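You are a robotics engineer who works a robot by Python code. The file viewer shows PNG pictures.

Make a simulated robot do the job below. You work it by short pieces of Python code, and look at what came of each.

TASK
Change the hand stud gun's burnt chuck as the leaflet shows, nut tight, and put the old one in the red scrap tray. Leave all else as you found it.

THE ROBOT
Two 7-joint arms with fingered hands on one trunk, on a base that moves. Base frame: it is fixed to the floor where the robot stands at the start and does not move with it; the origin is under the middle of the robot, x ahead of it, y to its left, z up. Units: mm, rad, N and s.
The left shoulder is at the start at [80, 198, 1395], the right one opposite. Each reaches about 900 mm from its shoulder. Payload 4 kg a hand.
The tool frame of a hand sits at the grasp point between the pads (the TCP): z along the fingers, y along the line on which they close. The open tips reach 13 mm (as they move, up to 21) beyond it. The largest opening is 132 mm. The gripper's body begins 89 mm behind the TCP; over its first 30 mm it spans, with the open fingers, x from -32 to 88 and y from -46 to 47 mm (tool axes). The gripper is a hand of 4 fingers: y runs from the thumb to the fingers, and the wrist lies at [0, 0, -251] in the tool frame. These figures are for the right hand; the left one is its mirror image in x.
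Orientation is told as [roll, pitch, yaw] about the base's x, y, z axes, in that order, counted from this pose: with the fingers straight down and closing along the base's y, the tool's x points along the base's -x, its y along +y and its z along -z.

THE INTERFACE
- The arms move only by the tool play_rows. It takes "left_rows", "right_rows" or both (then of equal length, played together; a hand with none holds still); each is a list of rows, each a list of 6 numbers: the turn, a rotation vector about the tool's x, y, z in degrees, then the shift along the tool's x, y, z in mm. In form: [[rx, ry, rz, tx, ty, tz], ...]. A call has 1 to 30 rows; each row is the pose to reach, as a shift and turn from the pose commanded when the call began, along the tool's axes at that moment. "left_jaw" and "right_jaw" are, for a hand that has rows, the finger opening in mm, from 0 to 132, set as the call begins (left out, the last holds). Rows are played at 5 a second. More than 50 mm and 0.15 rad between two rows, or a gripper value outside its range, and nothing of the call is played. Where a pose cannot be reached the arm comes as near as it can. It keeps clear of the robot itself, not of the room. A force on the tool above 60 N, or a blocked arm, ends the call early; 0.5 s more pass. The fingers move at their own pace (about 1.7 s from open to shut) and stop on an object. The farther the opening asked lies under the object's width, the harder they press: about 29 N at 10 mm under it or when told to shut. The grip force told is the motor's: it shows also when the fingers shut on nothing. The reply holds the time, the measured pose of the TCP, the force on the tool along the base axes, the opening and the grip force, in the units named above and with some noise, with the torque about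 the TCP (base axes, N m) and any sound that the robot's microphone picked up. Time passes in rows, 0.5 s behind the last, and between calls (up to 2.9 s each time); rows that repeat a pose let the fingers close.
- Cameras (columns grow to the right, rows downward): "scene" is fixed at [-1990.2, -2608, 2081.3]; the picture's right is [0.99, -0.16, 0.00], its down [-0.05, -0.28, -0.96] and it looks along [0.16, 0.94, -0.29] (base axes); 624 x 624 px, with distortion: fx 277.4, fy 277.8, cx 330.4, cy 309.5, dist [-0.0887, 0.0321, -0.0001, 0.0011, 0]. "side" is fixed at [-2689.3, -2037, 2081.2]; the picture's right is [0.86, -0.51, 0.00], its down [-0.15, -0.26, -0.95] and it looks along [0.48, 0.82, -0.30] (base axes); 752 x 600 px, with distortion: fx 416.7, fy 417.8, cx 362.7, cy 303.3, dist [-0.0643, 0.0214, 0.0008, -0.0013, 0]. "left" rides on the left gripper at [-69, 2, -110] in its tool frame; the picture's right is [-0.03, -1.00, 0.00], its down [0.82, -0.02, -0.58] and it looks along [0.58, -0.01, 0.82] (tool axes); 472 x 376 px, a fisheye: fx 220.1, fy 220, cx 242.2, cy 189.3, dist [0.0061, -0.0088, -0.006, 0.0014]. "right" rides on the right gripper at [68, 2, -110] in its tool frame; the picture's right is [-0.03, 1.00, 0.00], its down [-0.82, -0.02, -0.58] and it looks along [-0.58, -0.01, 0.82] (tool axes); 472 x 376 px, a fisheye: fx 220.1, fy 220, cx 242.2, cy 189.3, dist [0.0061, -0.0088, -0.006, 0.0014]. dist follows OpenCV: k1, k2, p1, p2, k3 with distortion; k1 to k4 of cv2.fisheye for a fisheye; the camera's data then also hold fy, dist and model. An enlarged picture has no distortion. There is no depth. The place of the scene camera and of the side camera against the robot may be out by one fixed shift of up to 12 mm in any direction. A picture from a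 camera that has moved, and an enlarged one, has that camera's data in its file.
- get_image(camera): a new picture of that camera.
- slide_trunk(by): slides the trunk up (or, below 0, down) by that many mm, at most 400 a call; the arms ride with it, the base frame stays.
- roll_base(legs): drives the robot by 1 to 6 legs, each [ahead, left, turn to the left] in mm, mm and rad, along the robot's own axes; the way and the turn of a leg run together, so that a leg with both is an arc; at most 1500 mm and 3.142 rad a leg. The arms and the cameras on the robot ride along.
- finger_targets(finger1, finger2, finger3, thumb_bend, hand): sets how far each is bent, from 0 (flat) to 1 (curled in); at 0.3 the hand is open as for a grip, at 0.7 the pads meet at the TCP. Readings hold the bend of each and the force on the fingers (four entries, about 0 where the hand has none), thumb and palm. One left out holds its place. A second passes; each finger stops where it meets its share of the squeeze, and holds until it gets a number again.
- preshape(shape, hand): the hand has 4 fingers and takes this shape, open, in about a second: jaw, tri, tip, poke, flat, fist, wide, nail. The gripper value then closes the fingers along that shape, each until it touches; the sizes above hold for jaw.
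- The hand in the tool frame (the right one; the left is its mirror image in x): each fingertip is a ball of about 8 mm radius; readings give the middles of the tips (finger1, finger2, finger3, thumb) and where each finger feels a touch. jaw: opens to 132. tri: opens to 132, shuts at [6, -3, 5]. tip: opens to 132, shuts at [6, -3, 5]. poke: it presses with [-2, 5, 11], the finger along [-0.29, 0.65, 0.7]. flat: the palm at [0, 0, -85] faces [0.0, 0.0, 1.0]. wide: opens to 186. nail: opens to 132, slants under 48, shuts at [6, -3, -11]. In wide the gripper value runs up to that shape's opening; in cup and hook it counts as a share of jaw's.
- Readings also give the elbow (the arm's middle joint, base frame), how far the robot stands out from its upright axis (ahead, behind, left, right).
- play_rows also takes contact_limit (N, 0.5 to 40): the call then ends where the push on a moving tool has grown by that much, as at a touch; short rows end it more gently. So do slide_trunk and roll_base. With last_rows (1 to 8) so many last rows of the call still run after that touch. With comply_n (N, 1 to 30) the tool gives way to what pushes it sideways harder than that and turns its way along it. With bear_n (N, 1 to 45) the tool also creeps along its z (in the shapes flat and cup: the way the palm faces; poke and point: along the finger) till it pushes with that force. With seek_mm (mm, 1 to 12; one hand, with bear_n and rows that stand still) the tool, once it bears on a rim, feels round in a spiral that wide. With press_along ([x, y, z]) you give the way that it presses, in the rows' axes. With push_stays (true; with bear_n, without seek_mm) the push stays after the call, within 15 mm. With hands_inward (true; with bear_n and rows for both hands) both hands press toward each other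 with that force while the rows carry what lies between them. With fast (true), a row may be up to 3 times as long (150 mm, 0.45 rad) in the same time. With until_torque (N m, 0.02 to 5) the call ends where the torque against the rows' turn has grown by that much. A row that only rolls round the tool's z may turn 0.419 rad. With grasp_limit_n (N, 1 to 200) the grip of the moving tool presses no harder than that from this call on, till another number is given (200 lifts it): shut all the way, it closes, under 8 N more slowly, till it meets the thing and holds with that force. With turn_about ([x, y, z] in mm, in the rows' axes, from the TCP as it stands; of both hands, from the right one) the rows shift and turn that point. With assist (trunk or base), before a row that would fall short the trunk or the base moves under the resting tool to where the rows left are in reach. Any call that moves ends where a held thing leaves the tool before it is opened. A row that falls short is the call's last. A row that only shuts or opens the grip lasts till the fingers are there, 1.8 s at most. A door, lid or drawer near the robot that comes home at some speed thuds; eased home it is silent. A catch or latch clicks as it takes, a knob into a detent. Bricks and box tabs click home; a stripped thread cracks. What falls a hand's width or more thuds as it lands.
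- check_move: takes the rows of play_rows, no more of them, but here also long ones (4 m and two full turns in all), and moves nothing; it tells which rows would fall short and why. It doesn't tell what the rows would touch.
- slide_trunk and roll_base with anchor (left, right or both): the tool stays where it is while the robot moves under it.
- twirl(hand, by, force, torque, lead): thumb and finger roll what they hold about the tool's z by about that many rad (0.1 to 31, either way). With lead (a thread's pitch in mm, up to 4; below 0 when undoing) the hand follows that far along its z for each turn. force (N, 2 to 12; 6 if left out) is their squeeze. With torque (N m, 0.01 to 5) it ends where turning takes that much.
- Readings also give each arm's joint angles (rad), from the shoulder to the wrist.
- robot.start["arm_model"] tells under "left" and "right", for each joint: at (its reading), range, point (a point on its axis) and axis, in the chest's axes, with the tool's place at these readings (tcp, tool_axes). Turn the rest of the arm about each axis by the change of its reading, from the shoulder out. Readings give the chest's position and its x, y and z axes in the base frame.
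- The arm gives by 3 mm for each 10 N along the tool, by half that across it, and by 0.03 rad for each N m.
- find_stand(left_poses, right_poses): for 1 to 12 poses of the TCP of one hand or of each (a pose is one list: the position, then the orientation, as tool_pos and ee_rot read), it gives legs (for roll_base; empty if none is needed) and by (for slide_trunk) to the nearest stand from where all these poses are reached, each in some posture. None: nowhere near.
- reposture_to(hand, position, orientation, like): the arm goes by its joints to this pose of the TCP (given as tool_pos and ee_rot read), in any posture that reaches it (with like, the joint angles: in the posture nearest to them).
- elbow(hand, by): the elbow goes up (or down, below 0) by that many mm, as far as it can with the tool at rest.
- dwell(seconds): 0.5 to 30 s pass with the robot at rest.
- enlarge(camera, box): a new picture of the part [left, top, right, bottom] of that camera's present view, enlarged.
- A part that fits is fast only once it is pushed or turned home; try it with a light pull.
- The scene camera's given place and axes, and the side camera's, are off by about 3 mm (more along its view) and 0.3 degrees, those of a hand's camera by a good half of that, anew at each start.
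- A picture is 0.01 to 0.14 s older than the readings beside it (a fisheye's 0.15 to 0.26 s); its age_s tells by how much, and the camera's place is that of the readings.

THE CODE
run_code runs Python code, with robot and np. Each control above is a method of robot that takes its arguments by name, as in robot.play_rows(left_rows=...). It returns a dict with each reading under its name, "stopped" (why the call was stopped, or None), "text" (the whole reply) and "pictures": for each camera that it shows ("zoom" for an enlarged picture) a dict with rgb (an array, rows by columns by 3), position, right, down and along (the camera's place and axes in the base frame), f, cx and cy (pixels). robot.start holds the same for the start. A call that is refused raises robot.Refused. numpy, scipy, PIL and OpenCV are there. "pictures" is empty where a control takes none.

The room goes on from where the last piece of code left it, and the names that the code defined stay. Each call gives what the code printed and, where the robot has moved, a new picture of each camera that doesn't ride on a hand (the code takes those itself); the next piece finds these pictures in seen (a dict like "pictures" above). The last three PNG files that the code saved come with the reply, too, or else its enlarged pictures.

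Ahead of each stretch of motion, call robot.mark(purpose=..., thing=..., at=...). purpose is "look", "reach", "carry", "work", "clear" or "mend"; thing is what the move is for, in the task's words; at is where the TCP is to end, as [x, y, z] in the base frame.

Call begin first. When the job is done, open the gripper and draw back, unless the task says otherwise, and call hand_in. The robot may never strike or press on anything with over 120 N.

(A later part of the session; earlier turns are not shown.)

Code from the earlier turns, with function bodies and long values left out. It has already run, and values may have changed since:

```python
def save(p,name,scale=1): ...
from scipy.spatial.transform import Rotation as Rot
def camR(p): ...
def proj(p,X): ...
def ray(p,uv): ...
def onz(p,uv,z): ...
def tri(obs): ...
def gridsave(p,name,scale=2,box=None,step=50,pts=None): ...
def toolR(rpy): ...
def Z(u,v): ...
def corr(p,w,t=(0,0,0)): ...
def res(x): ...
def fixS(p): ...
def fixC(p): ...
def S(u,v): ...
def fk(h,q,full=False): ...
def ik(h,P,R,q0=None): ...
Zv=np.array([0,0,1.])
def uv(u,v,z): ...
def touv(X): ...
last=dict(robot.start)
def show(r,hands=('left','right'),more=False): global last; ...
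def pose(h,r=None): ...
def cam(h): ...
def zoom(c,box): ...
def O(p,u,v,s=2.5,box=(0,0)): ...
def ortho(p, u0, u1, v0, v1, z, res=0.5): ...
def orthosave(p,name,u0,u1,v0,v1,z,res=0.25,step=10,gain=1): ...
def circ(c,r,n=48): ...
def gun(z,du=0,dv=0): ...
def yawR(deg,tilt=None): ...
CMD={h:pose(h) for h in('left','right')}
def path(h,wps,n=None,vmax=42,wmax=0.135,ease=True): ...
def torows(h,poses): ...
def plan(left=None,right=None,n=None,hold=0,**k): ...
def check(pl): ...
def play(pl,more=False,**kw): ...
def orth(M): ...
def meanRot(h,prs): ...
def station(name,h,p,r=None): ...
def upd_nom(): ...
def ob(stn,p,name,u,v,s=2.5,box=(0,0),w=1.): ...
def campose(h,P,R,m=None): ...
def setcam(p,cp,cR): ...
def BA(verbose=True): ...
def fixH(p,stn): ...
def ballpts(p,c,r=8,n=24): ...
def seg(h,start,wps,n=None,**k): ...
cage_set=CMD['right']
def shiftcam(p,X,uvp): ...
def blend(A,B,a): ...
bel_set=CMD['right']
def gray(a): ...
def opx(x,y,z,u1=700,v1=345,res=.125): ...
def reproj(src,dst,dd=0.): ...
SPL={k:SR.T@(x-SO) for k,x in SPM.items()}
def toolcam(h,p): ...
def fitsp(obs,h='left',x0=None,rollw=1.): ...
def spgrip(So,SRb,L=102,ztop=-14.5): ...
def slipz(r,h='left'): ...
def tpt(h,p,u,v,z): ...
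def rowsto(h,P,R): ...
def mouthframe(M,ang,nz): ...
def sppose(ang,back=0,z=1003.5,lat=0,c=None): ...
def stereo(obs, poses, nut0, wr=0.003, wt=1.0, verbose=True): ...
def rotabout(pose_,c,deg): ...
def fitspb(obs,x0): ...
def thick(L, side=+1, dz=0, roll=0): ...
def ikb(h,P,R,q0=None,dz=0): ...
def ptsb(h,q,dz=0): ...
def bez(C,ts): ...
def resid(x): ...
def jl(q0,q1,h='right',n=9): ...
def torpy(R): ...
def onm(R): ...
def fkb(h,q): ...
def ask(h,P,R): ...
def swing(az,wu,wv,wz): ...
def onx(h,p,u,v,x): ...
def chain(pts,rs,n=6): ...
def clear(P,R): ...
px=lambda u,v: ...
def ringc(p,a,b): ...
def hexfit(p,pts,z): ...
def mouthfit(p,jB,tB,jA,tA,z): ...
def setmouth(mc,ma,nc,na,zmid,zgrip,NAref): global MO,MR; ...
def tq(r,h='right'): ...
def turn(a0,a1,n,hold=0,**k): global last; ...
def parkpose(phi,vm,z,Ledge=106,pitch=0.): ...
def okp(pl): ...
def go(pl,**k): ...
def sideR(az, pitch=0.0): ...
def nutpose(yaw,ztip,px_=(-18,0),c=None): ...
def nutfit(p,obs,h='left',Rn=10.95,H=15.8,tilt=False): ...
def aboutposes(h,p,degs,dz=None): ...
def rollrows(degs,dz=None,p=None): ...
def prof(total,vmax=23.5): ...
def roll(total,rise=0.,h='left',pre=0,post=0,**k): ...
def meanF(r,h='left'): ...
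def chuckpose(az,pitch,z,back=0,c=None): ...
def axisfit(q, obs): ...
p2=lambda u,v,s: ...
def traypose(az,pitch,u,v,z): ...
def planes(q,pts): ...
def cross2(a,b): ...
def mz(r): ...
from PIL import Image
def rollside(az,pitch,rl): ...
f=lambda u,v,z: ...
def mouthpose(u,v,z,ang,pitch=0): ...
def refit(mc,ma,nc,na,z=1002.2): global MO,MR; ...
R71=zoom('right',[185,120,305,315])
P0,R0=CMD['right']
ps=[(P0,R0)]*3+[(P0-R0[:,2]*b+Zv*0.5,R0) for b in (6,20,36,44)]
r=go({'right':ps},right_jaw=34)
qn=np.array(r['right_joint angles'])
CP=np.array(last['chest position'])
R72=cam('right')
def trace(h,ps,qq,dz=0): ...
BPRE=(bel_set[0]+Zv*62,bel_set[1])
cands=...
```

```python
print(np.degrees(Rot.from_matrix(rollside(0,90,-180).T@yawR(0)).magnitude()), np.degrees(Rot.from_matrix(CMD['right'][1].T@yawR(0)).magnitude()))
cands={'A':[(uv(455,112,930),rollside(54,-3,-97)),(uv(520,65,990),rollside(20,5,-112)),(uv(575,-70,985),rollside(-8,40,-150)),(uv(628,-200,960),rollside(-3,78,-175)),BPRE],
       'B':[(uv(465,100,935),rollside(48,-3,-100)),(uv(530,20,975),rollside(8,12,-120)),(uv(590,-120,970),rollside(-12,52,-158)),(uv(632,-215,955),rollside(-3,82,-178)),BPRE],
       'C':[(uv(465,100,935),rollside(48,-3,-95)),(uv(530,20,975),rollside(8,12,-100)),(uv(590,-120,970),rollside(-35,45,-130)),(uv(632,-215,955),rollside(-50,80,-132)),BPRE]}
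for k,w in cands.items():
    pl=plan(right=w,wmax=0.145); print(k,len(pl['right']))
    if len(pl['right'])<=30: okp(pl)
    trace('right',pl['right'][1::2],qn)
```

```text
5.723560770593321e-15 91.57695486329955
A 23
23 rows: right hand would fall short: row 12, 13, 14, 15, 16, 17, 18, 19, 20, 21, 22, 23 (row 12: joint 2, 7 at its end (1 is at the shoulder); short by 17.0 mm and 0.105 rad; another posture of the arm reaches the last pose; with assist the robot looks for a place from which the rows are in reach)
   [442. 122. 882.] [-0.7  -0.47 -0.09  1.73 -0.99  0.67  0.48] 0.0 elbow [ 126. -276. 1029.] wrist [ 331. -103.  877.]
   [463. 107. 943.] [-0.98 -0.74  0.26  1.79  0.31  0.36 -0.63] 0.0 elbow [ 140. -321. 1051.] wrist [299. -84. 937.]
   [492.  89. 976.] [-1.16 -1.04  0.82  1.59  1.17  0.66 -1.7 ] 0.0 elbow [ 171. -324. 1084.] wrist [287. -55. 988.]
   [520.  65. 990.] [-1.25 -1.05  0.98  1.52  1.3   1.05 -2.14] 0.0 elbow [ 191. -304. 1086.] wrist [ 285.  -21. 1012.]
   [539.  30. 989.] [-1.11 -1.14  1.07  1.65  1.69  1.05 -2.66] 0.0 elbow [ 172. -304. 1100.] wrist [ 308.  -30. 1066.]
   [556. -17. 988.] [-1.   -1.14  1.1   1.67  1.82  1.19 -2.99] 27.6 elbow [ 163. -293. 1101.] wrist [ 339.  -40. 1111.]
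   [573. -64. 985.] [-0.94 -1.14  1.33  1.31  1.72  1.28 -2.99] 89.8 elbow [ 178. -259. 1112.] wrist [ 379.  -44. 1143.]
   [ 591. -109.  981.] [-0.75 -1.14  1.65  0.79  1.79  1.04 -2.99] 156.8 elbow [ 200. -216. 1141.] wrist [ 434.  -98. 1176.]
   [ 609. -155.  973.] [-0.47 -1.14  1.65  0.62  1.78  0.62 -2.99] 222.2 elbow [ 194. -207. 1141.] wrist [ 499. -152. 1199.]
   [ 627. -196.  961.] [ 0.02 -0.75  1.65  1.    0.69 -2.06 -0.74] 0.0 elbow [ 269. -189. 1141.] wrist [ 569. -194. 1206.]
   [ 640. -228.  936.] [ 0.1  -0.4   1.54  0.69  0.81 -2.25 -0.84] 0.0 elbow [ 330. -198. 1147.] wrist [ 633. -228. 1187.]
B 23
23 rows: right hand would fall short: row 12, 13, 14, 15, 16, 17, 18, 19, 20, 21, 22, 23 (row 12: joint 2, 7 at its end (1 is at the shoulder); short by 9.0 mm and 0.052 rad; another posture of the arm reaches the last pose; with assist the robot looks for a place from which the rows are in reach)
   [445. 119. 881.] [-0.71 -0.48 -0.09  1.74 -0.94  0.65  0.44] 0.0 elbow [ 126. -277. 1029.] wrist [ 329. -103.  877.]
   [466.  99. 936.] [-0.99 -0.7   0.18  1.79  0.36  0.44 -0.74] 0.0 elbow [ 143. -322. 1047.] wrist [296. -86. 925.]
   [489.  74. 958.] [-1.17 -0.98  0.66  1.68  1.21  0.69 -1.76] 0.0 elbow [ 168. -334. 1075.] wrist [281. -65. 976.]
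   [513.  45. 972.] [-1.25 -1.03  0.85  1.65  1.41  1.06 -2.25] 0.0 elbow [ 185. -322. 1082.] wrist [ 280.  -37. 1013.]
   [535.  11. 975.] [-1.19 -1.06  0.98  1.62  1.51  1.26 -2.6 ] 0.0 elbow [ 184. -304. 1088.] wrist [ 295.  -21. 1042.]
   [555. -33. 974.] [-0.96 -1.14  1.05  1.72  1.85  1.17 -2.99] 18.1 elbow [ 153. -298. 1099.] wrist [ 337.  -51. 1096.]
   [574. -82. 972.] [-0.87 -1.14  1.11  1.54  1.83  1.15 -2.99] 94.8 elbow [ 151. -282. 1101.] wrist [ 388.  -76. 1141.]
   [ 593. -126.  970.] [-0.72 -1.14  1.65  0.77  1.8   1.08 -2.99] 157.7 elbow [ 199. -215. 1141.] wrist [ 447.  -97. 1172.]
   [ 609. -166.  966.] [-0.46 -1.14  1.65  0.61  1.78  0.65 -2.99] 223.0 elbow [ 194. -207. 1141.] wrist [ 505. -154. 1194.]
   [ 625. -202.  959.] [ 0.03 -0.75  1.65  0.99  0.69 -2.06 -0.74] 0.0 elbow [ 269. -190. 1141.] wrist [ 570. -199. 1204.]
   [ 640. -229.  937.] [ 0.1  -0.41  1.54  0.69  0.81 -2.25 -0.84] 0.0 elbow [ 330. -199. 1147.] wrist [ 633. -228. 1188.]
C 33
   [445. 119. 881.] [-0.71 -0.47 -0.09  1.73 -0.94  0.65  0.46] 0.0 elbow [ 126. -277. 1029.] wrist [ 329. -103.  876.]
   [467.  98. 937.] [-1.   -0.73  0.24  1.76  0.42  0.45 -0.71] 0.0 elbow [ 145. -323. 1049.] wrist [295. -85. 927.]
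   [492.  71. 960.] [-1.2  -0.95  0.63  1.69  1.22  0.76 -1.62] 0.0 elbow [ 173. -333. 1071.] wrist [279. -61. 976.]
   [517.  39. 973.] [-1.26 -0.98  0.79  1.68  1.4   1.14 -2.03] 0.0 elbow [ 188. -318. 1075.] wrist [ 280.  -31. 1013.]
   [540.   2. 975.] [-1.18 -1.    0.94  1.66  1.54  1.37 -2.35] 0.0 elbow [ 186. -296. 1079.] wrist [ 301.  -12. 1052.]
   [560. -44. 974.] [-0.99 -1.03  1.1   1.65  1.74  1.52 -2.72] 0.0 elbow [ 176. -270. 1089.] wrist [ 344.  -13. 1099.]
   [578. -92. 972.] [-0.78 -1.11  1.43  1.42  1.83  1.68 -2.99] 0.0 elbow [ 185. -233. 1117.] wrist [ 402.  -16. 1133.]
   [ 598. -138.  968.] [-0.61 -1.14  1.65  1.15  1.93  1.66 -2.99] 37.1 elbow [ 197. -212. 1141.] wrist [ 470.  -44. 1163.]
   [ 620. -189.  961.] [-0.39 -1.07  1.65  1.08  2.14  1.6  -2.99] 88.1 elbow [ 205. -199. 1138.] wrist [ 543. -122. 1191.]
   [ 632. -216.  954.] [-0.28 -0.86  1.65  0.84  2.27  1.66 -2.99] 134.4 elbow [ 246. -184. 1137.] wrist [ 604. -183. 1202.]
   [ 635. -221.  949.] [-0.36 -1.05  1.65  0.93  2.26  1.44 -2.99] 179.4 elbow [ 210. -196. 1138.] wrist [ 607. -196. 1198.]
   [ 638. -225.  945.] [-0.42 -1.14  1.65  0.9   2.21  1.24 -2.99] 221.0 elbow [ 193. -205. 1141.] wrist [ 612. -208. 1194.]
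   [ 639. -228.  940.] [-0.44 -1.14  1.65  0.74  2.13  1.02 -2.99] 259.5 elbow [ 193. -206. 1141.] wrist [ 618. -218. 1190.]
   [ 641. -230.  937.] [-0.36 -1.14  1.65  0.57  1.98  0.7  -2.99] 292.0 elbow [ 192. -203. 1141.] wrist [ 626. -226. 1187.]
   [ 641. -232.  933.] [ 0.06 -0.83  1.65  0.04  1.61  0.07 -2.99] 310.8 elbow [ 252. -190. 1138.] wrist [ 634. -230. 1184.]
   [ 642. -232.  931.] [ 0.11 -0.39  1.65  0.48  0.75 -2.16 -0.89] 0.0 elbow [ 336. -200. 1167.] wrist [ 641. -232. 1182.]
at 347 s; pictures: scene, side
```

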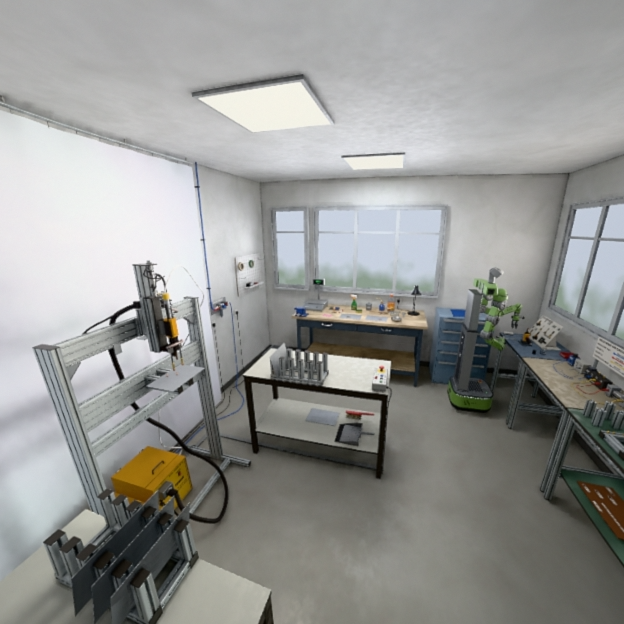

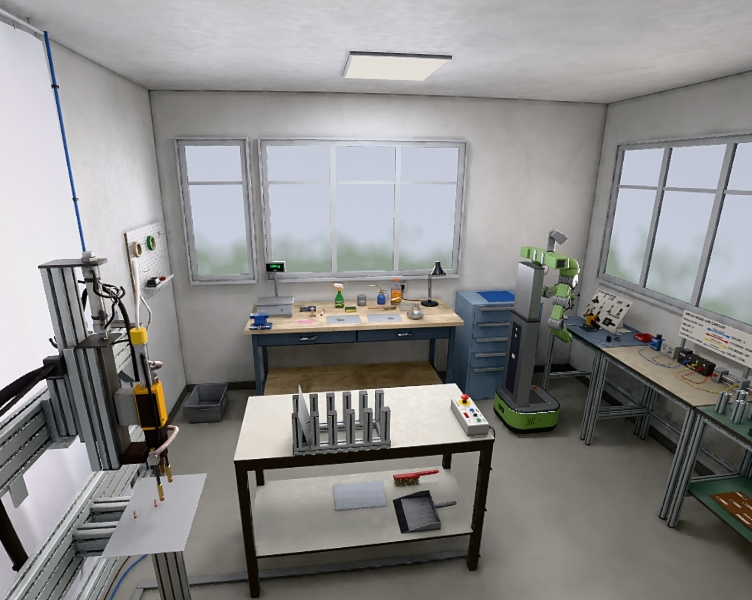

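```python
print(SPL)
BPRE=(bel_set[0]+Zv*62,yawR(180))
cands={'A':[(uv(458,110,930),rollside(52,-3,-80)),(uv(520,55,980),rollside(18,7,-55)),(uv(578,-80,980),rollside(-12,42,-28)),(uv(628,-200,958),rollside(-10,78,-12)),BPRE],
       'B':[(uv(465,100,930),rollside(48,0,-78)),(uv(530,20,968),rollside(8,16,-52)),(uv(595,-125,968),rollside(-18,54,-27)),(uv(634,-215,950),rollside(-15,82,-16)),BPRE]}
for k,w in cands.items():
    pl=plan(right=w,wmax=0.145); print(k,len(pl['right']))
    if len(pl['right'])<=30: okp(pl)
    qe=trace('right',pl['right'][1::2],qn)
trace('right',[(bel_set[0],yawR(180))],qe)
trace('right',[(p,yawR(180)) for p in (uv(641,-232,940),uv(650,-150,1040),uv(654,-40,1072),gun(1072),gun(1005),gun(1062),uv(700,-100,1050),uv(737,-215,920),cage_set[0],gun(1060),gun(980))],qe,71);
```

```text
{'jawA': array([ -2.58, -10.81,  -0.05]), 'jawB': array([-7.98,  7.73,  0.03]), 'ring': array([-186.12,   -3.66,    4.34]), 'oneA': array([-43.33,  -7.47,  -0.55]), 'oneB': array([-49.42,  -7.77,  -0.55]), 'nine': array([-35.98,  -2.86,  -0.55]), 'neck': array([-16.22, -17.09,  -1.35]), 'G': array([-128.48,   -3.6 ,   -0.35]), 'tipA': array([16.56, -6.02, -0.05]), 'tipB': array([10.83, 12.78, -0.05]), 'E': array([-76.47,  -5.66,  -0.35])}
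A 24
24 rows: every row is in reach
   [443. 122. 881.] [-0.7  -0.47 -0.09  1.72 -0.96  0.68  0.56] 0.0 elbow [ 128. -275. 1028.] wrist [ 330. -102.  874.]
   [460. 108. 934.] [-0.97 -0.61  0.04  1.86  0.17  0.4  -0.16] 0.0 elbow [ 140. -318. 1042.] wrist [301. -85. 921.]
   [483.  91. 960.] [-1.16 -0.77  0.34  1.8   1.05  0.63 -0.96] 0.0 elbow [ 168. -331. 1052.] wrist [284. -62. 957.]
   [507.  70. 977.] [-1.24 -0.8   0.47  1.82  1.33  0.94 -1.24] 0.0 elbow [ 184. -323. 1052.] wrist [281. -37. 992.]
   [527.  45. 980.] [-1.24 -0.79  0.55  1.84  1.47  1.19 -1.37] 0.0 elbow [ 189. -307. 1050.] wrist [ 287.  -17. 1023.]
   [543.  12. 980.] [-1.16 -0.8   0.63  1.89  1.61  1.36 -1.46] 0.0 elbow [ 185. -293. 1051.] wrist [ 306.  -11. 1060.]
   [557. -25. 980.] [-1.02 -0.81  0.71  1.93  1.76  1.52 -1.57] 0.0 elbow [ 176. -275. 1053.] wrist [ 336.  -16. 1098.]
   [573. -67. 980.] [-0.8  -0.79  0.81  1.94  1.92  1.68 -1.71] 0.0 elbow [ 173. -247. 1055.] wrist [ 379.  -33. 1136.]
   [ 591. -112.  978.] [-0.48 -0.75  0.96  1.87  2.13  1.88 -2.  ] 0.0 elbow [ 190. -209. 1060.] wrist [ 442.  -77. 1176.]
   [ 613. -164.  969.] [-0.16 -0.63  1.12  1.62  2.23  2.17 -2.32] 0.0 elbow [ 242. -187. 1073.] wrist [ 518. -141. 1200.]
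   [ 633. -211.  951.] [ 0.05 -0.41  1.23  1.21  2.19  2.43 -2.58] 0.0 elbow [ 310. -192. 1097.] wrist [ 599. -205. 1200.]
   [ 642. -232.  931.] [ 0.11 -0.25  1.2   0.98  2.16  2.5  -2.66] 0.0 elbow [ 345. -201. 1109.] wrist [ 642. -232. 1182.]
B 24
24 rows: every row is in reach
   [444. 120. 876.] [-0.69 -0.46 -0.09  1.71 -0.98  0.68  0.57] 0.0 elbow [ 127. -274. 1028.] wrist [ 331. -104.  872.]
   [462. 103. 926.] [-0.94 -0.64  0.06  1.86  0.16  0.34 -0.14] 0.0 elbow [ 135. -319. 1044.] wrist [301. -89. 925.]
   [481.  83. 946.] [-1.15 -0.83  0.42  1.76  1.1   0.62 -1.01] 0.0 elbow [ 166. -334. 1059.] wrist [282. -69. 956.]
   [501.  60. 960.] [-1.26 -0.87  0.55  1.78  1.36  0.95 -1.28] 0.0 elbow [ 184. -330. 1061.] wrist [275. -46. 989.]
   [521.  34. 967.] [-1.26 -0.87  0.64  1.8   1.49  1.22 -1.43] 0.0 elbow [ 189. -313. 1060.] wrist [ 283.  -23. 1022.]
   [540.   3. 968.] [-1.16 -0.86  0.72  1.82  1.62  1.4  -1.52] 0.0 elbow [ 184. -294. 1059.] wrist [ 305.  -12. 1057.]
   [557. -33. 968.] [-0.99 -0.87  0.8   1.86  1.8   1.51 -1.62] 0.0 elbow [ 173. -274. 1061.] wrist [ 341.  -19. 1096.]
   [574. -74. 968.] [-0.75 -0.85  0.9   1.87  1.98  1.65 -1.77] 0.0 elbow [ 170. -245. 1063.] wrist [ 388.  -39. 1133.]
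   [ 592. -118.  968.] [-0.49 -0.79  1.02  1.79  2.11  1.85 -1.95] 0.0 elbow [ 189. -211. 1066.] wrist [ 445.  -73. 1166.]
   [ 613. -167.  964.] [-0.18 -0.67  1.18  1.56  2.22  2.12 -2.27] 0.0 elbow [ 239. -187. 1080.] wrist [ 520. -135. 1195.]
   [ 634. -215.  950.] [ 0.05 -0.43  1.28  1.16  2.21  2.38 -2.55] 0.0 elbow [ 309. -192. 1103.] wrist [ 601. -206. 1199.]
   [ 642. -232.  931.] [ 0.11 -0.27  1.25  0.93  2.19  2.46 -2.63] 0.0 elbow [ 343. -201. 1114.] wrist [ 642. -232. 1182.]
   [ 642. -232.  869.] [ 0.11 -0.23  1.06  0.97  2.34  2.24 -2.48] 0.0 elbow [ 338. -200. 1089.] wrist [ 642. -232. 1120.]
   [ 641. -232.  940.] [ 0.11 -0.24  1.06  0.97  2.34  2.25 -2.48] 0.0 elbow [ 337. -200. 1160.] wrist [ 641. -232. 1191.]
   [ 650. -150. 1040.] [-0.09 -0.25  1.38  0.82  2.11  2.56 -2.51] 0.0 elbow [ 355. -177. 1210.] wrist [ 650. -150. 1291.]
   [ 654.  -40. 1072.] [-0.33 -0.08  1.36  0.72  2.03  2.66 -2.35] 0.0 elbow [ 378. -137. 1229.] wrist [ 654.  -40. 1323.]
   [ 654.   32. 1072.] [-0.47  0.08  1.21  0.7   2.04  2.64 -2.19] 0.0 elbow [ 393. -103. 1232.] wrist [ 654.   32. 1323.]
   [ 654.   32. 1005.] [-0.48  0.07  1.    0.82  2.22  2.42 -2.02] 0.0 elbow [ 387. -107. 1195.] wrist [ 654.   32. 1256.]
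   [ 654.   32. 1062.] [-0.48  0.07  1.21  0.69  2.09  2.58 -2.14] 0.0 elbow [ 392. -104. 1229.] wrist [ 654.   32. 1313.]
   [ 700. -100. 1050.] [-0.18  0.06  1.21  0.66  2.16  2.5  -2.37] 0.0 elbow [ 407. -155. 1228.] wrist [ 700. -100. 1301.]
   [ 737. -215.  920.] [ 0.06  0.24  0.78  0.61  2.49  1.99 -2.28] 0.0 elbow [ 431. -199. 1190.] wrist [ 737. -215. 1171.]
   [ 737. -215.  854.] [ 0.06  0.34  0.56  0.55  2.6   1.75 -2.16] 0.0 elbow [ 439. -200. 1177.] wrist [ 737. -215. 1104.]
   [ 654.   32. 1060.] [-0.48  0.04  1.34  0.53  2.2   2.45 -2.04] 0.0 elbow [ 387. -107. 1246.] wrist [ 654.   32. 1311.]
   [654.  32. 980.] [-0.48  0.02  1.13  0.62  2.36  2.21 -1.87] 0.0 elbow [ 382. -109. 1207.] wrist [ 654.   32. 1231.]
at 347 s; pictures: scene, side
```

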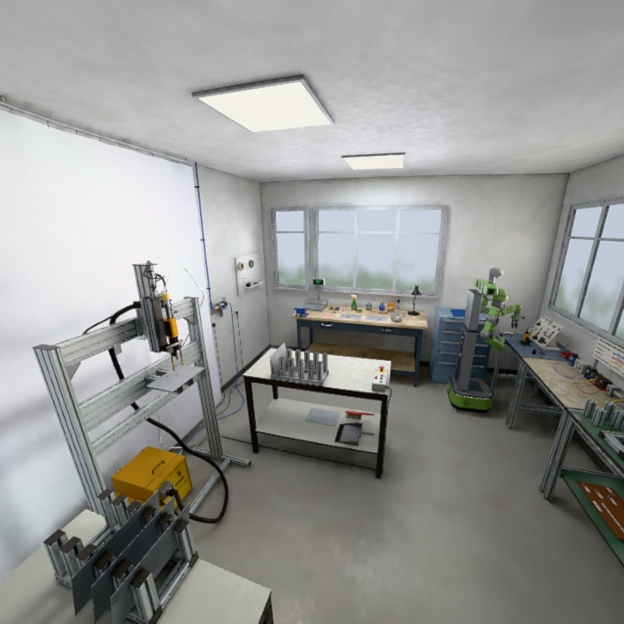

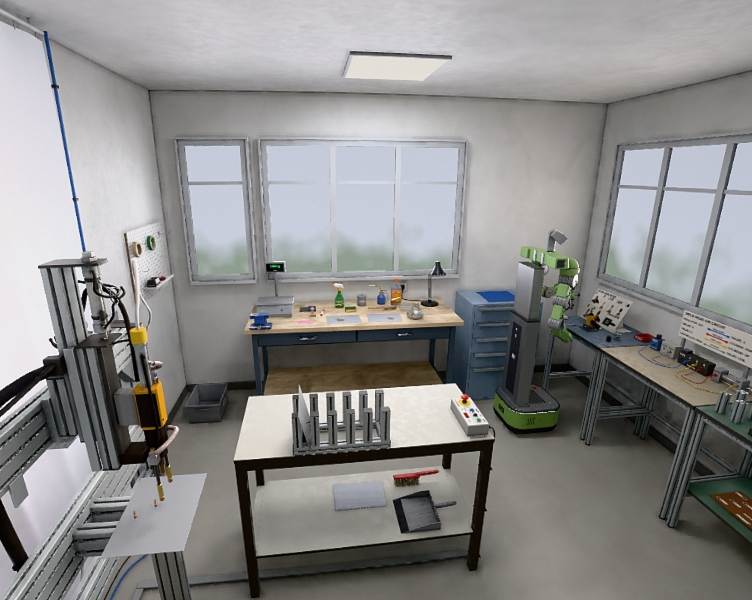

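```python
robot.mark(purpose='reach',thing='spanner',at=[float(x) for x in uv(510,157,838)])
r=robot.preshape(shape='nail',hand='left'); show(r,('left',))
L73=cam('left'); Image.fromarray(L73['rgb']).resize((944,752),Image.LANCZOS).save('a1.png')
L73z=zoom('left',[320,105,440,255]); Image.fromarray(L73z['rgb']).resize((1180,1180),Image.BICUBIC).save('a2.png')
```

```text
t 348.2 stopped: None
left pos [684.7, 36.5, 944.6] uv [617.04 299.02 944.6 ] rot [-0.002, 0.001, -0.615] F [0.0, -0.3, -0.2] M [0.02, -0.02, 0.03] open 122.8 grip 0.1
at 348 s; pictures: scene, side, a1.png, a2.png
```

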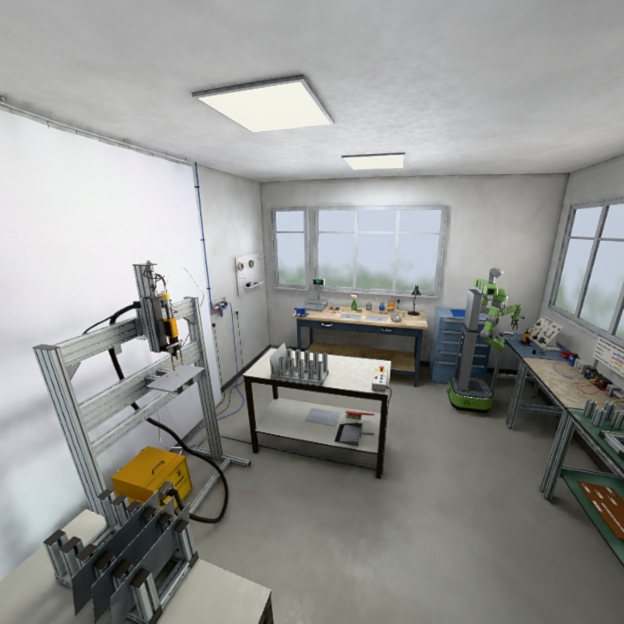

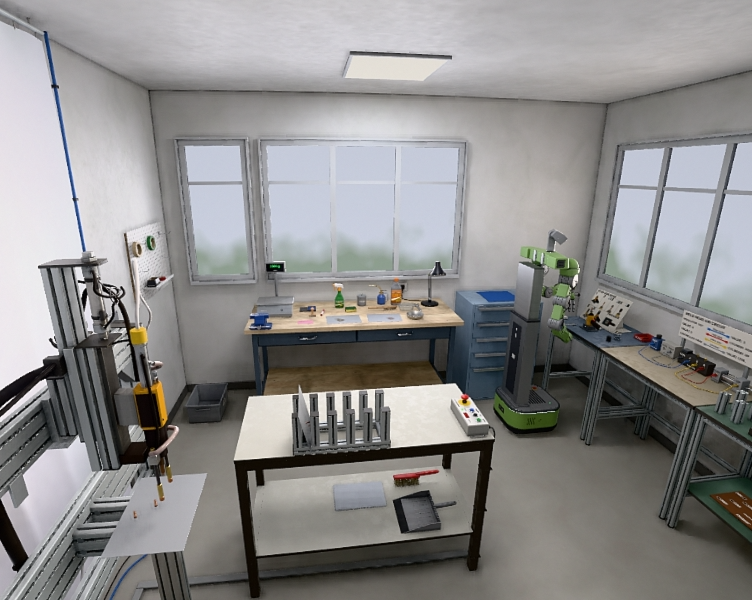

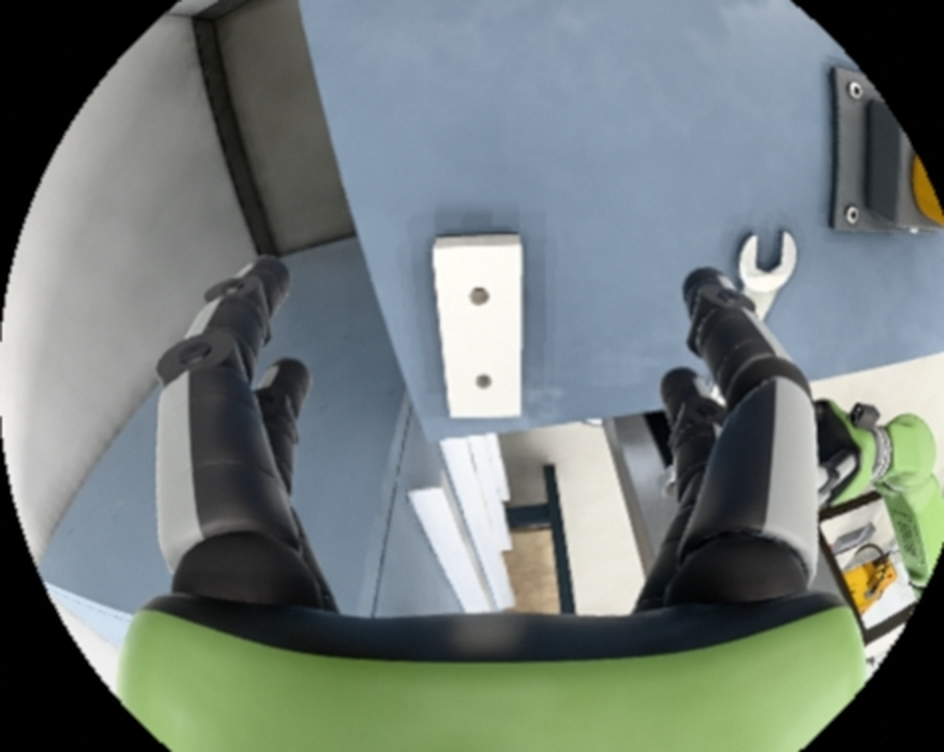

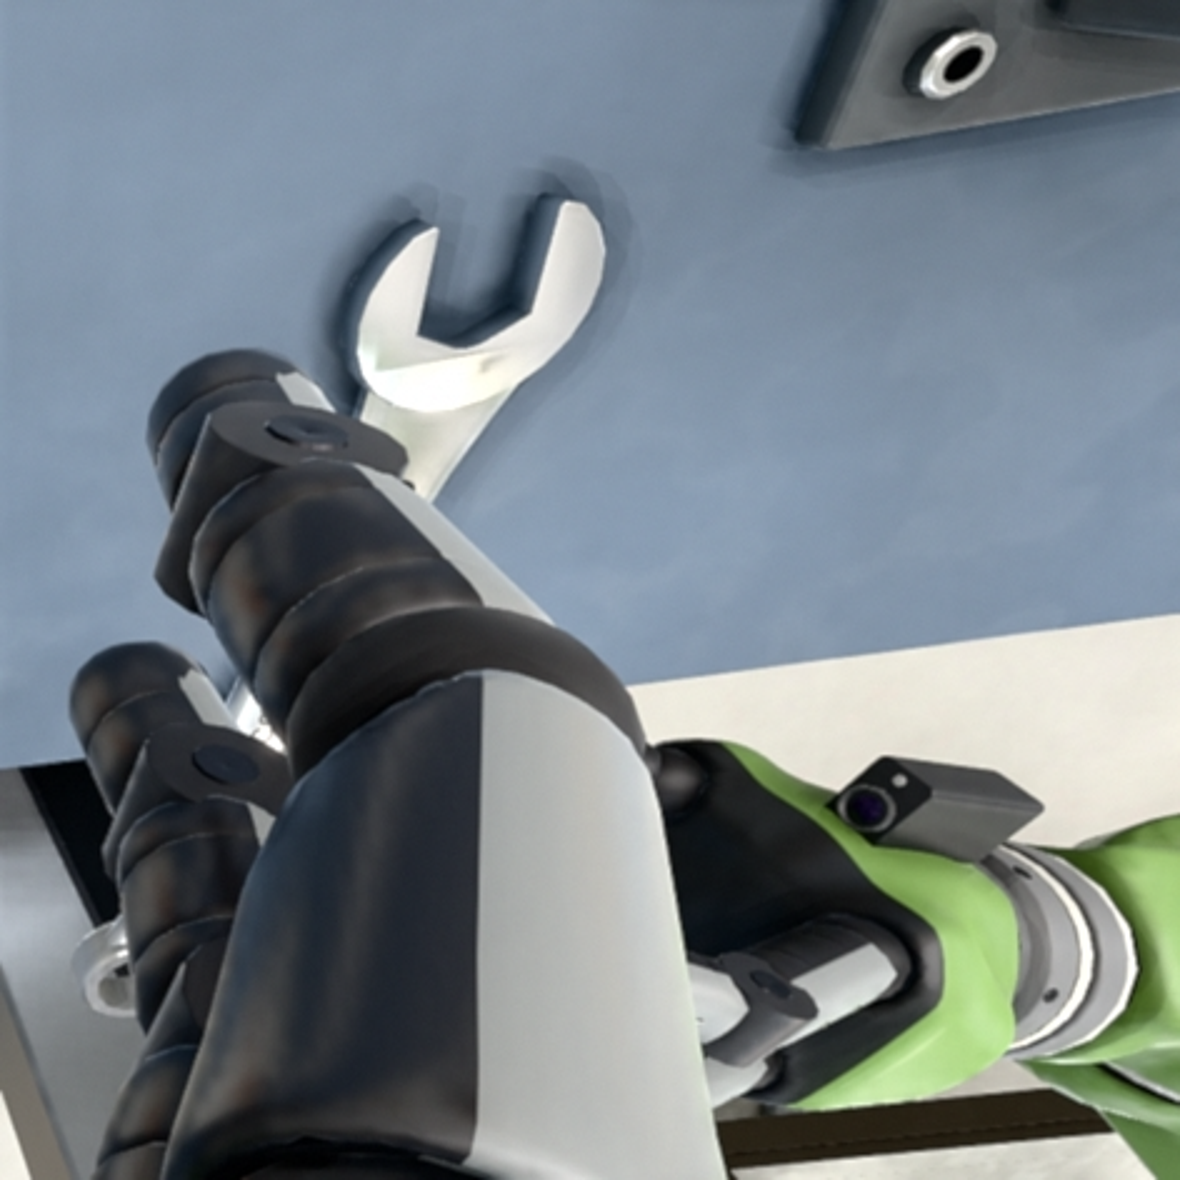

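```python
q=setcam(L73z,*campose('left',*pose('left')))
mc,ma=mouthfit(q,(418,335),(438,228),(530,313),(563,200),847.3); print(mc,ma, touv(onz(q,px(128,975),849)))
def shankpt(mc,az,L):
    d=np.array([np.cos(np.radians(az)),np.sin(np.radians(az))]); return mc-L*d-3.6*np.array([-d[1],d[0]])
az=-14.0; g=shankpt(mc,az,83); print(g)
LPRE=(uv(g[0],g[1],872),yawR(az))
plr=plan(right=cands['A'],wmax=0.145)['right']; n=len(plr)
pl_=seg('left',CMD['left'],[(uv(545,200,915),yawR(-13)),LPRE],n=10)
pll=[CMD['left']]*(n-len(pl_))+pl_
robot.mark(purpose='reach',thing='spanner (left hand) and bellows (right hand)',at=[float(x) for x in LPRE[0]])
r=go({'left':pll,'right':plr},left_jaw=30,right_jaw=46)
print(r['left_joint angles'],r['right_joint angles'],r['chest position'])
L74=zoom('left',[130,0,400,290]); Image.fromarray(L74['rgb']).resize((1180,1180),Image.BICUBIC).save('a1.png')
R74=cam('right'); Image.fromarray(R74['rgb']).resize((944,752),Image.LANCZOS).save('a2.png')
```

```text
angles 2.3314455991521355 -0.43009413018226 1.4130042673643572 gap 18.957954262583282 tipgap 19.90284683683811 tips mid [604.56 142.59]
[590.55 142.38] 1.1047852454447442 [414.9  190.64 849.  ]
[509.15 158.97]
24 rows: every row is in reach
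t 354.3 stopped: None
left pos [530.7, -51.0, 872.4] uv [508.99 158.67 872.4 ] rot [0.001, -0.002, -0.647] F [0.1, 0.0, -0.2] M [-0.04, 0.0, -0.01] open 30.8 grip 0.0
right pos [501.7, -463.5, 928.6] uv [ 642.13 -232.83  928.6 ] rot [-0.004, -0.004, 2.747] F [0.6, -0.3, -0.4] M [0.01, -0.02, -0.01] open 45.9 grip 0.1
   err [-0.16 -0.29  0.4 ] [-0.02 -0.13 -0.27]
   err [ 0.53 -0.83 -2.2 ] [0.3  0.12 0.19]
[-0.169, -0.812, 1.222, 1.405, 2.313, 2.281, -2.482] [0.108, -0.15, 0.97, 1.182, 2.007, 2.686, -2.813] [141.9, -51.1, 1340.5]
at 354 s; pictures: scene, side, a1.png, a2.png
```

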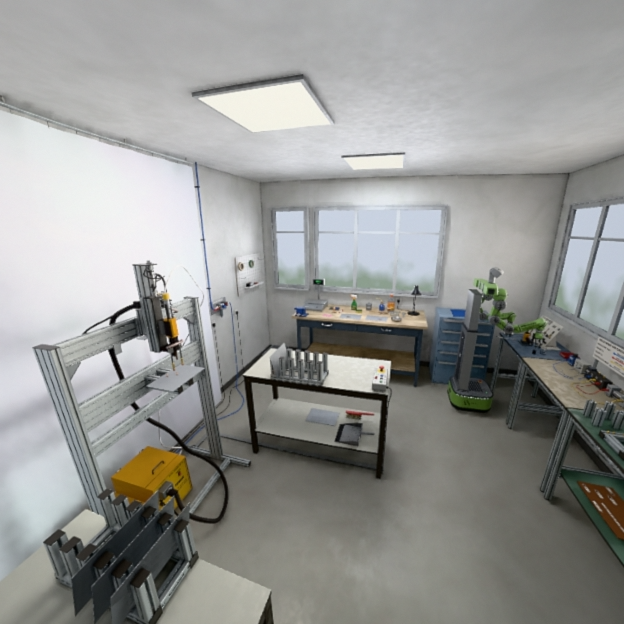

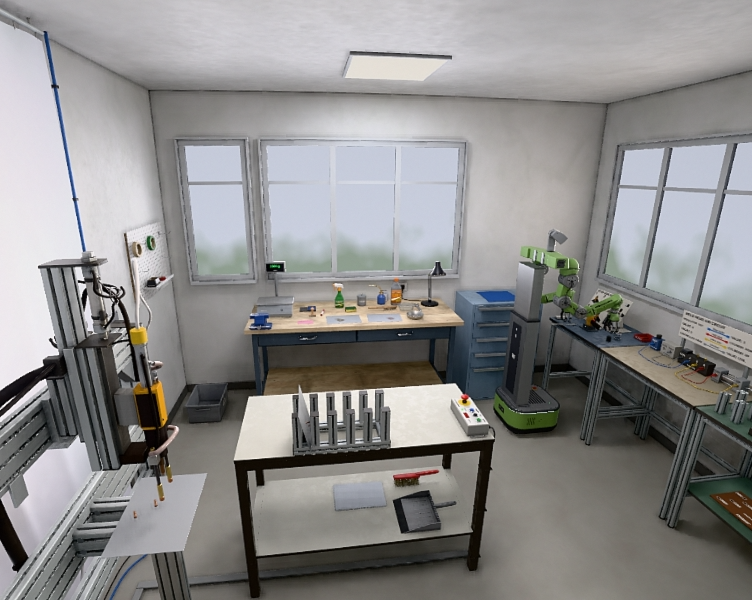

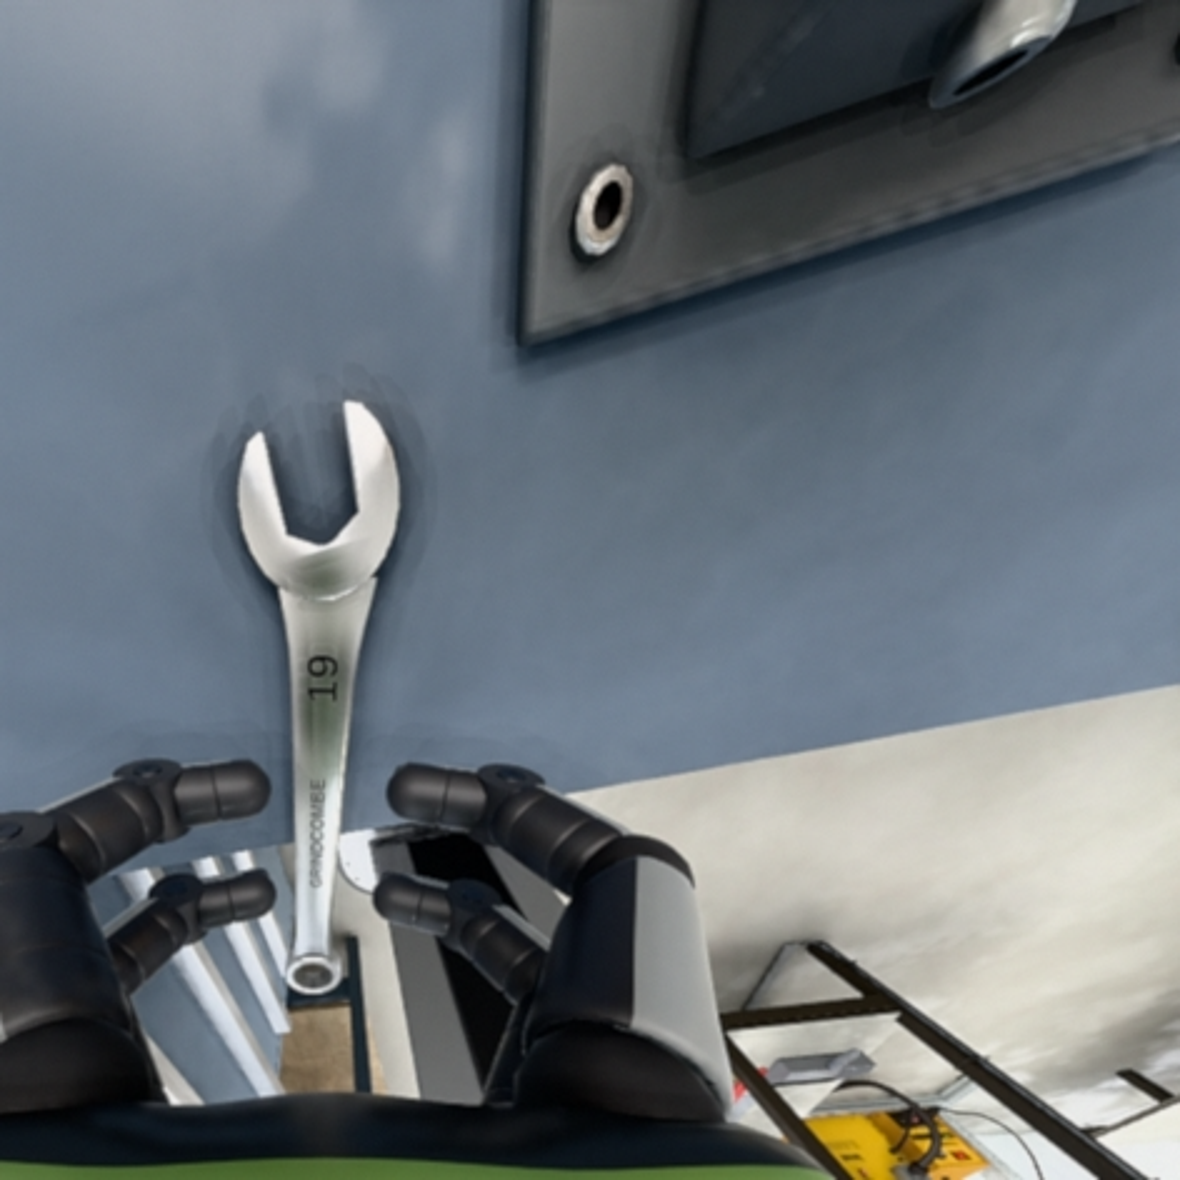

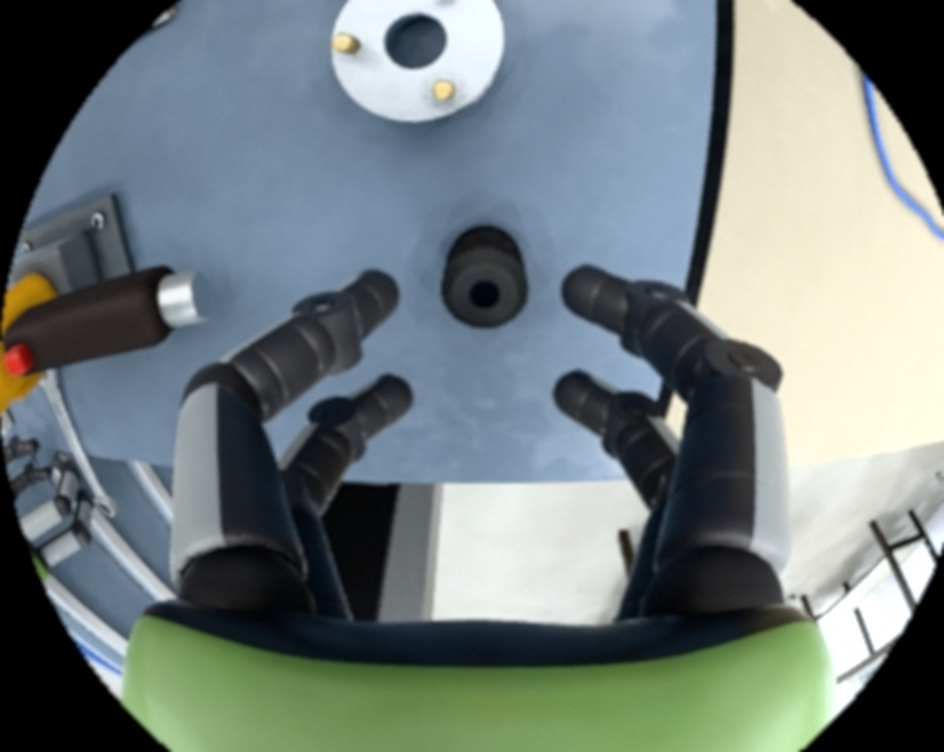

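```python
LPz=pose('left'); q=setcam(L74,*campose('left',*LPz))
f=lambda u,v,z: touv(onz(q,px(u,v),z))
print('jaw',f(287,533,847.3),f(358,512,847.3),'ring',f(314,976,849))
for a,b in (((290,680),(353,680)),((294,780),(342,780)),((296,850),(337,850)),((298,940),(330,940))):
    A,B=f(*a,844),f(*b,844); M=(A+B)/2; print(M,np.linalg.norm(A-B),'tool',LPz[1].T@(uv(*M)-LPz[0]))
print('edge',f(290,843,840.5),f(345,833,840.5), LPz[1].T@(uv(*f(318,838,840.5))-LPz[0]))
print(last['left_fingertips'])
L74b=zoom('left',[195,110,295,240]); Image.fromarray(L74b['rgb']).resize((1180,1180),Image.BICUBIC).save('a1.png')
```

```text
jaw [584.82 152.09 847.3 ] [584.84 133.25 847.3 ] ring [411.13 186.52 849.  ]
[547.28 151.45 844.  ] 20.222573471292968 tool [-38.84   2.41  28.48]
[513.91 160.42 844.  ] 17.798771952704595 tool [-4.28  2.88 28.41]
[483.55 168.17 844.  ] 17.055531733443658 tool [27.05  2.91 28.35]
[431.69 181.7  844.  ] 15.784683359816395 tool [80.64  3.25 28.24]
edge [487.15 178.87 840.5 ] [486.97 155.3  840.5 ] [23.35  2.41 31.86]
[[-17.3, 22.9, -11.1], [18.3, 22.5, -11.0], [17.8, -22.9, -10.7], [-19.5, -23.2, -9.8]]
at 354 s; pictures: a1.png
```

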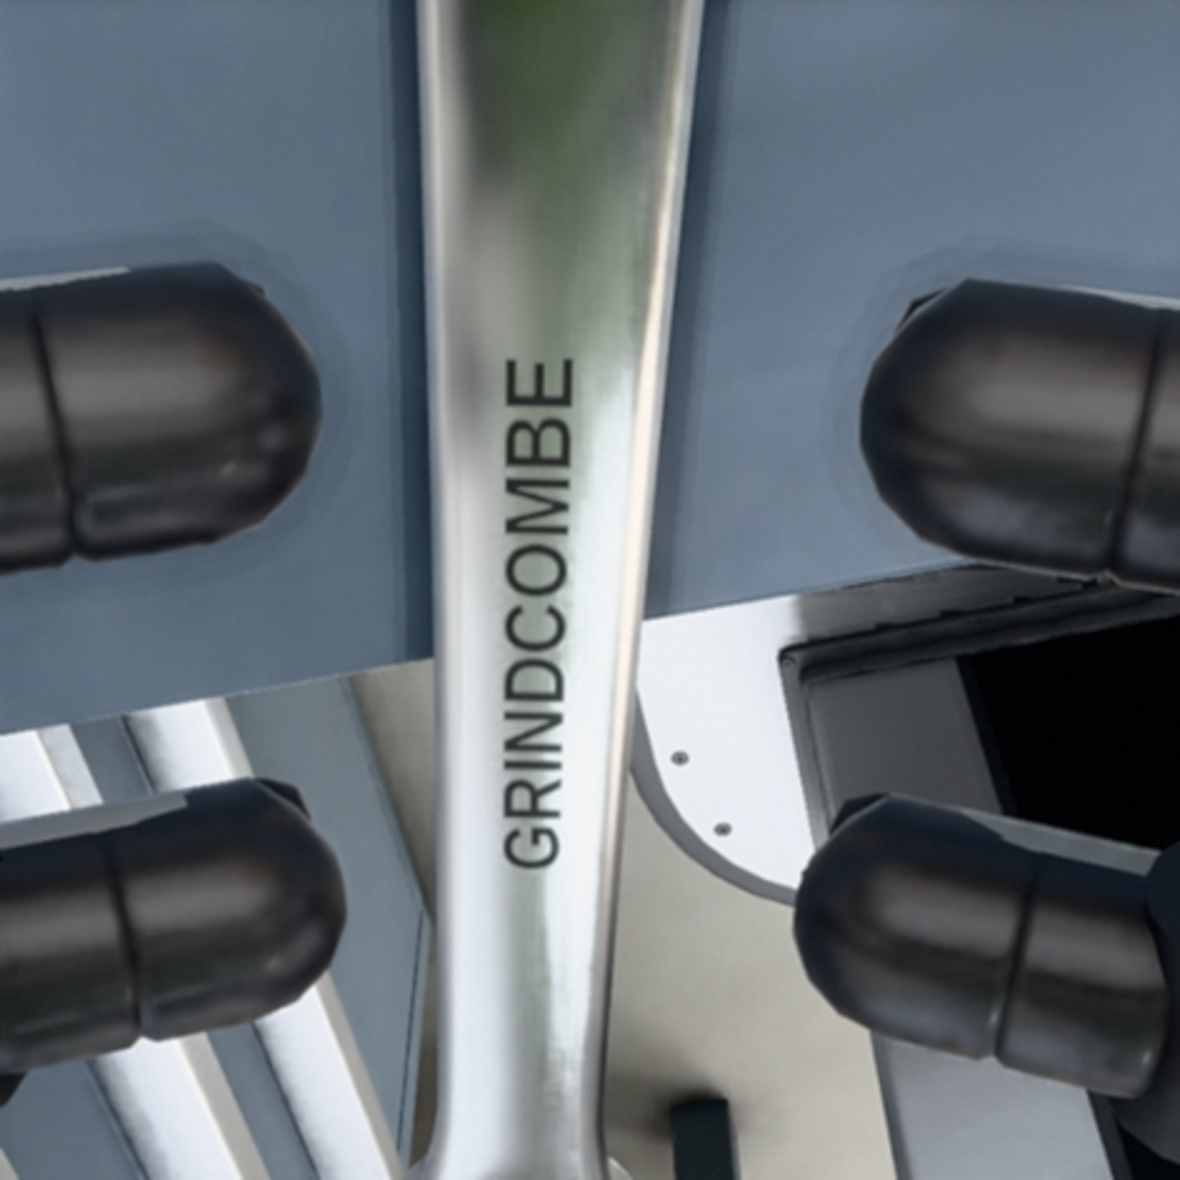

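```python
P0,R0=CMD['left']; Pd=P0+R0@np.array([-3.0,2.7,0]); Pd[2]=840.5
Rd=yawR(az-0.3)
robot.mark(purpose='reach',thing='spanner',at=[float(x) for x in (Pd[0],Pd[1],836.5)])
r=go(plan(left=[(Pd+Zv*12,Rd),(Pd,Rd)],n=4))
if r is not None and not r['stopped']:
    r=play({'left':[CMD['left']]*4},bear_n=3)
    print(meanF(r))
    if meanF(r)[2]>1.8:
        r=play({'left':[CMD['left']]*7},more=True,bear_n=3,left_jaw=0,grasp_limit_n=7)
L75=zoom('left',[195,110,295,240]); Image.fromarray(L75['rgb']).resize((944,944),Image.BICUBIC).save('a1.png')
```

```text
4 rows: every row is in reach
t 355.5 stopped: None
left pos [535.3, -51.2, 840.8] uv [513.3  160.27 840.8 ] rot [-0.002, 0.002, -0.657] F [0.3, 0.4, 1.1] M [0.02, 0.0, -0.01] open 30.8 grip 0.1
   err [ 0.59 -0.59  0.3 ] [-0.02  0.16 -0.54]
t 356.4 stopped: None
left pos [535.0, -50.2, 838.7] uv [512.64 161.08 838.7 ] rot [-0.002, 0.0, -0.657] F [0.2, 1.0, 2.4] M [-0.02, -0.02, 0.0] open 30.8 grip 0.0
  | left_touch: [[-18.2, 18.6, -3.3], -, -, [-17.9, -22.0, -2.8]]
[0.   0.18 0.21]
at 356 s; pictures: scene, side, a1.png
```

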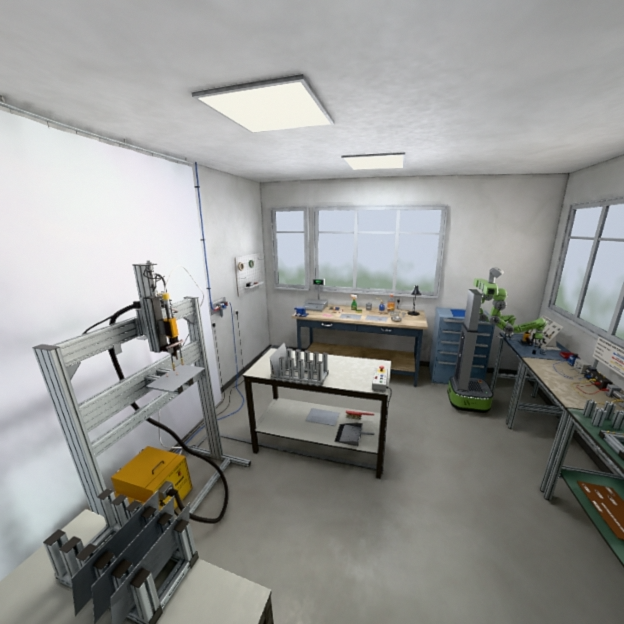

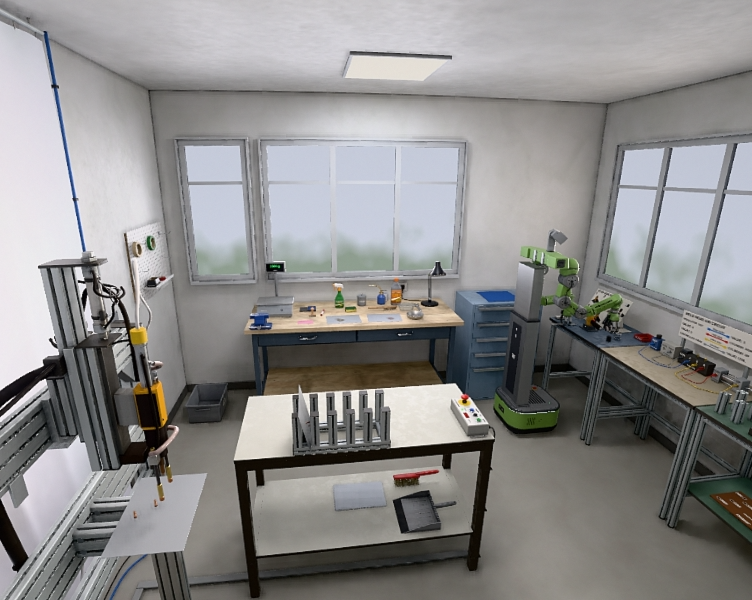

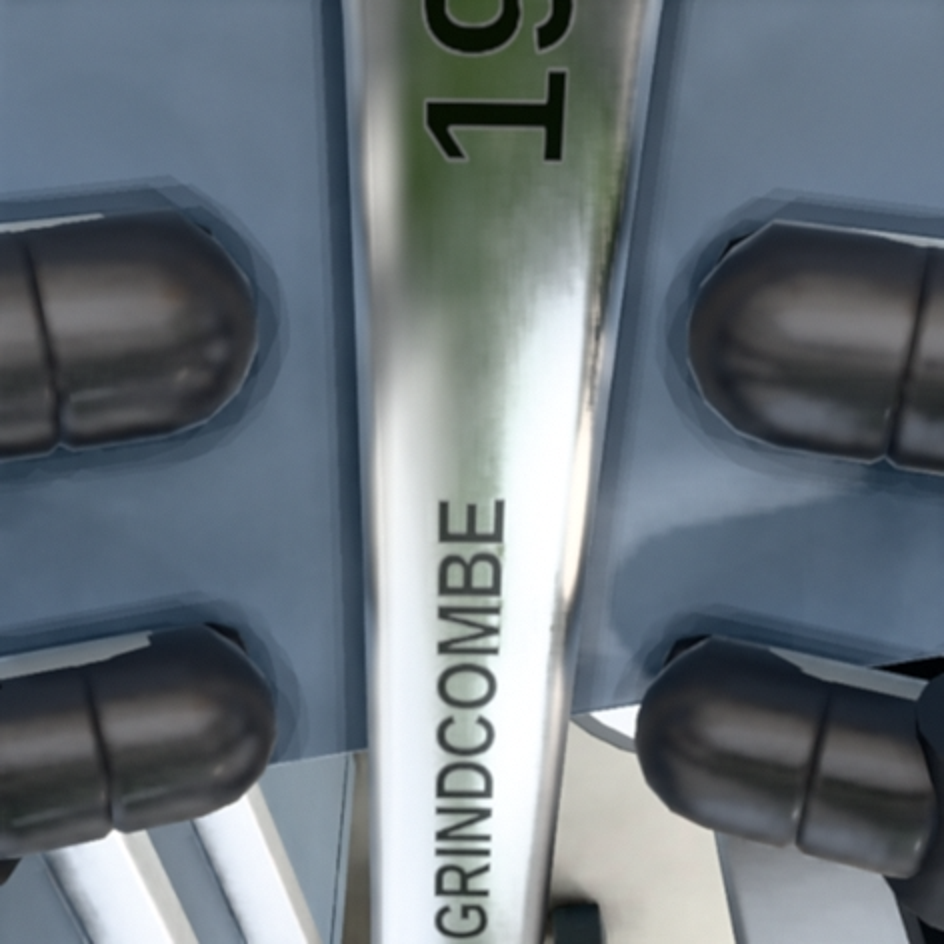

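```python
r=play({'left':[CMD['left']]*7},more=True,bear_n=4,left_jaw=0,grasp_limit_n=7)
L76=zoom('left',[195,110,295,240]); Image.fromarray(L76['rgb']).resize((944,944),Image.BICUBIC).save('a1.png')
```

```text
t 358.8 stopped: None
left pos [534.8, -51.7, 836.9] uv [513.04 159.62 836.9 ] rot [0.0, 0.0, -0.656] F [0.1, 1.2, 3.8] M [-0.01, -0.01, 0.01] open 15.7 grip 5.0
   q [-0.161, -0.74, 1.108, 1.37, 2.391, 2.157, -2.423] tips [[-18.5, 13.7, -10.7], [18.1, 14.0, -11.8], [18.2, -14.9, -11.6], [-18.9, -16.7, -11.8]] ff [4.0, 3.9, 4.2, 0.1, 2.4, 0.0] bend [0.72, 0.72, 0.71, 0.54]
  | left_touch: [[-18.7, 9.1, -7.9], [17.2, 8.5, -8.3], [18.2, -9.6, -8.1], [-18.9, -11.3, -6.9]]
at 359 s; pictures: scene, side, a1.png
```

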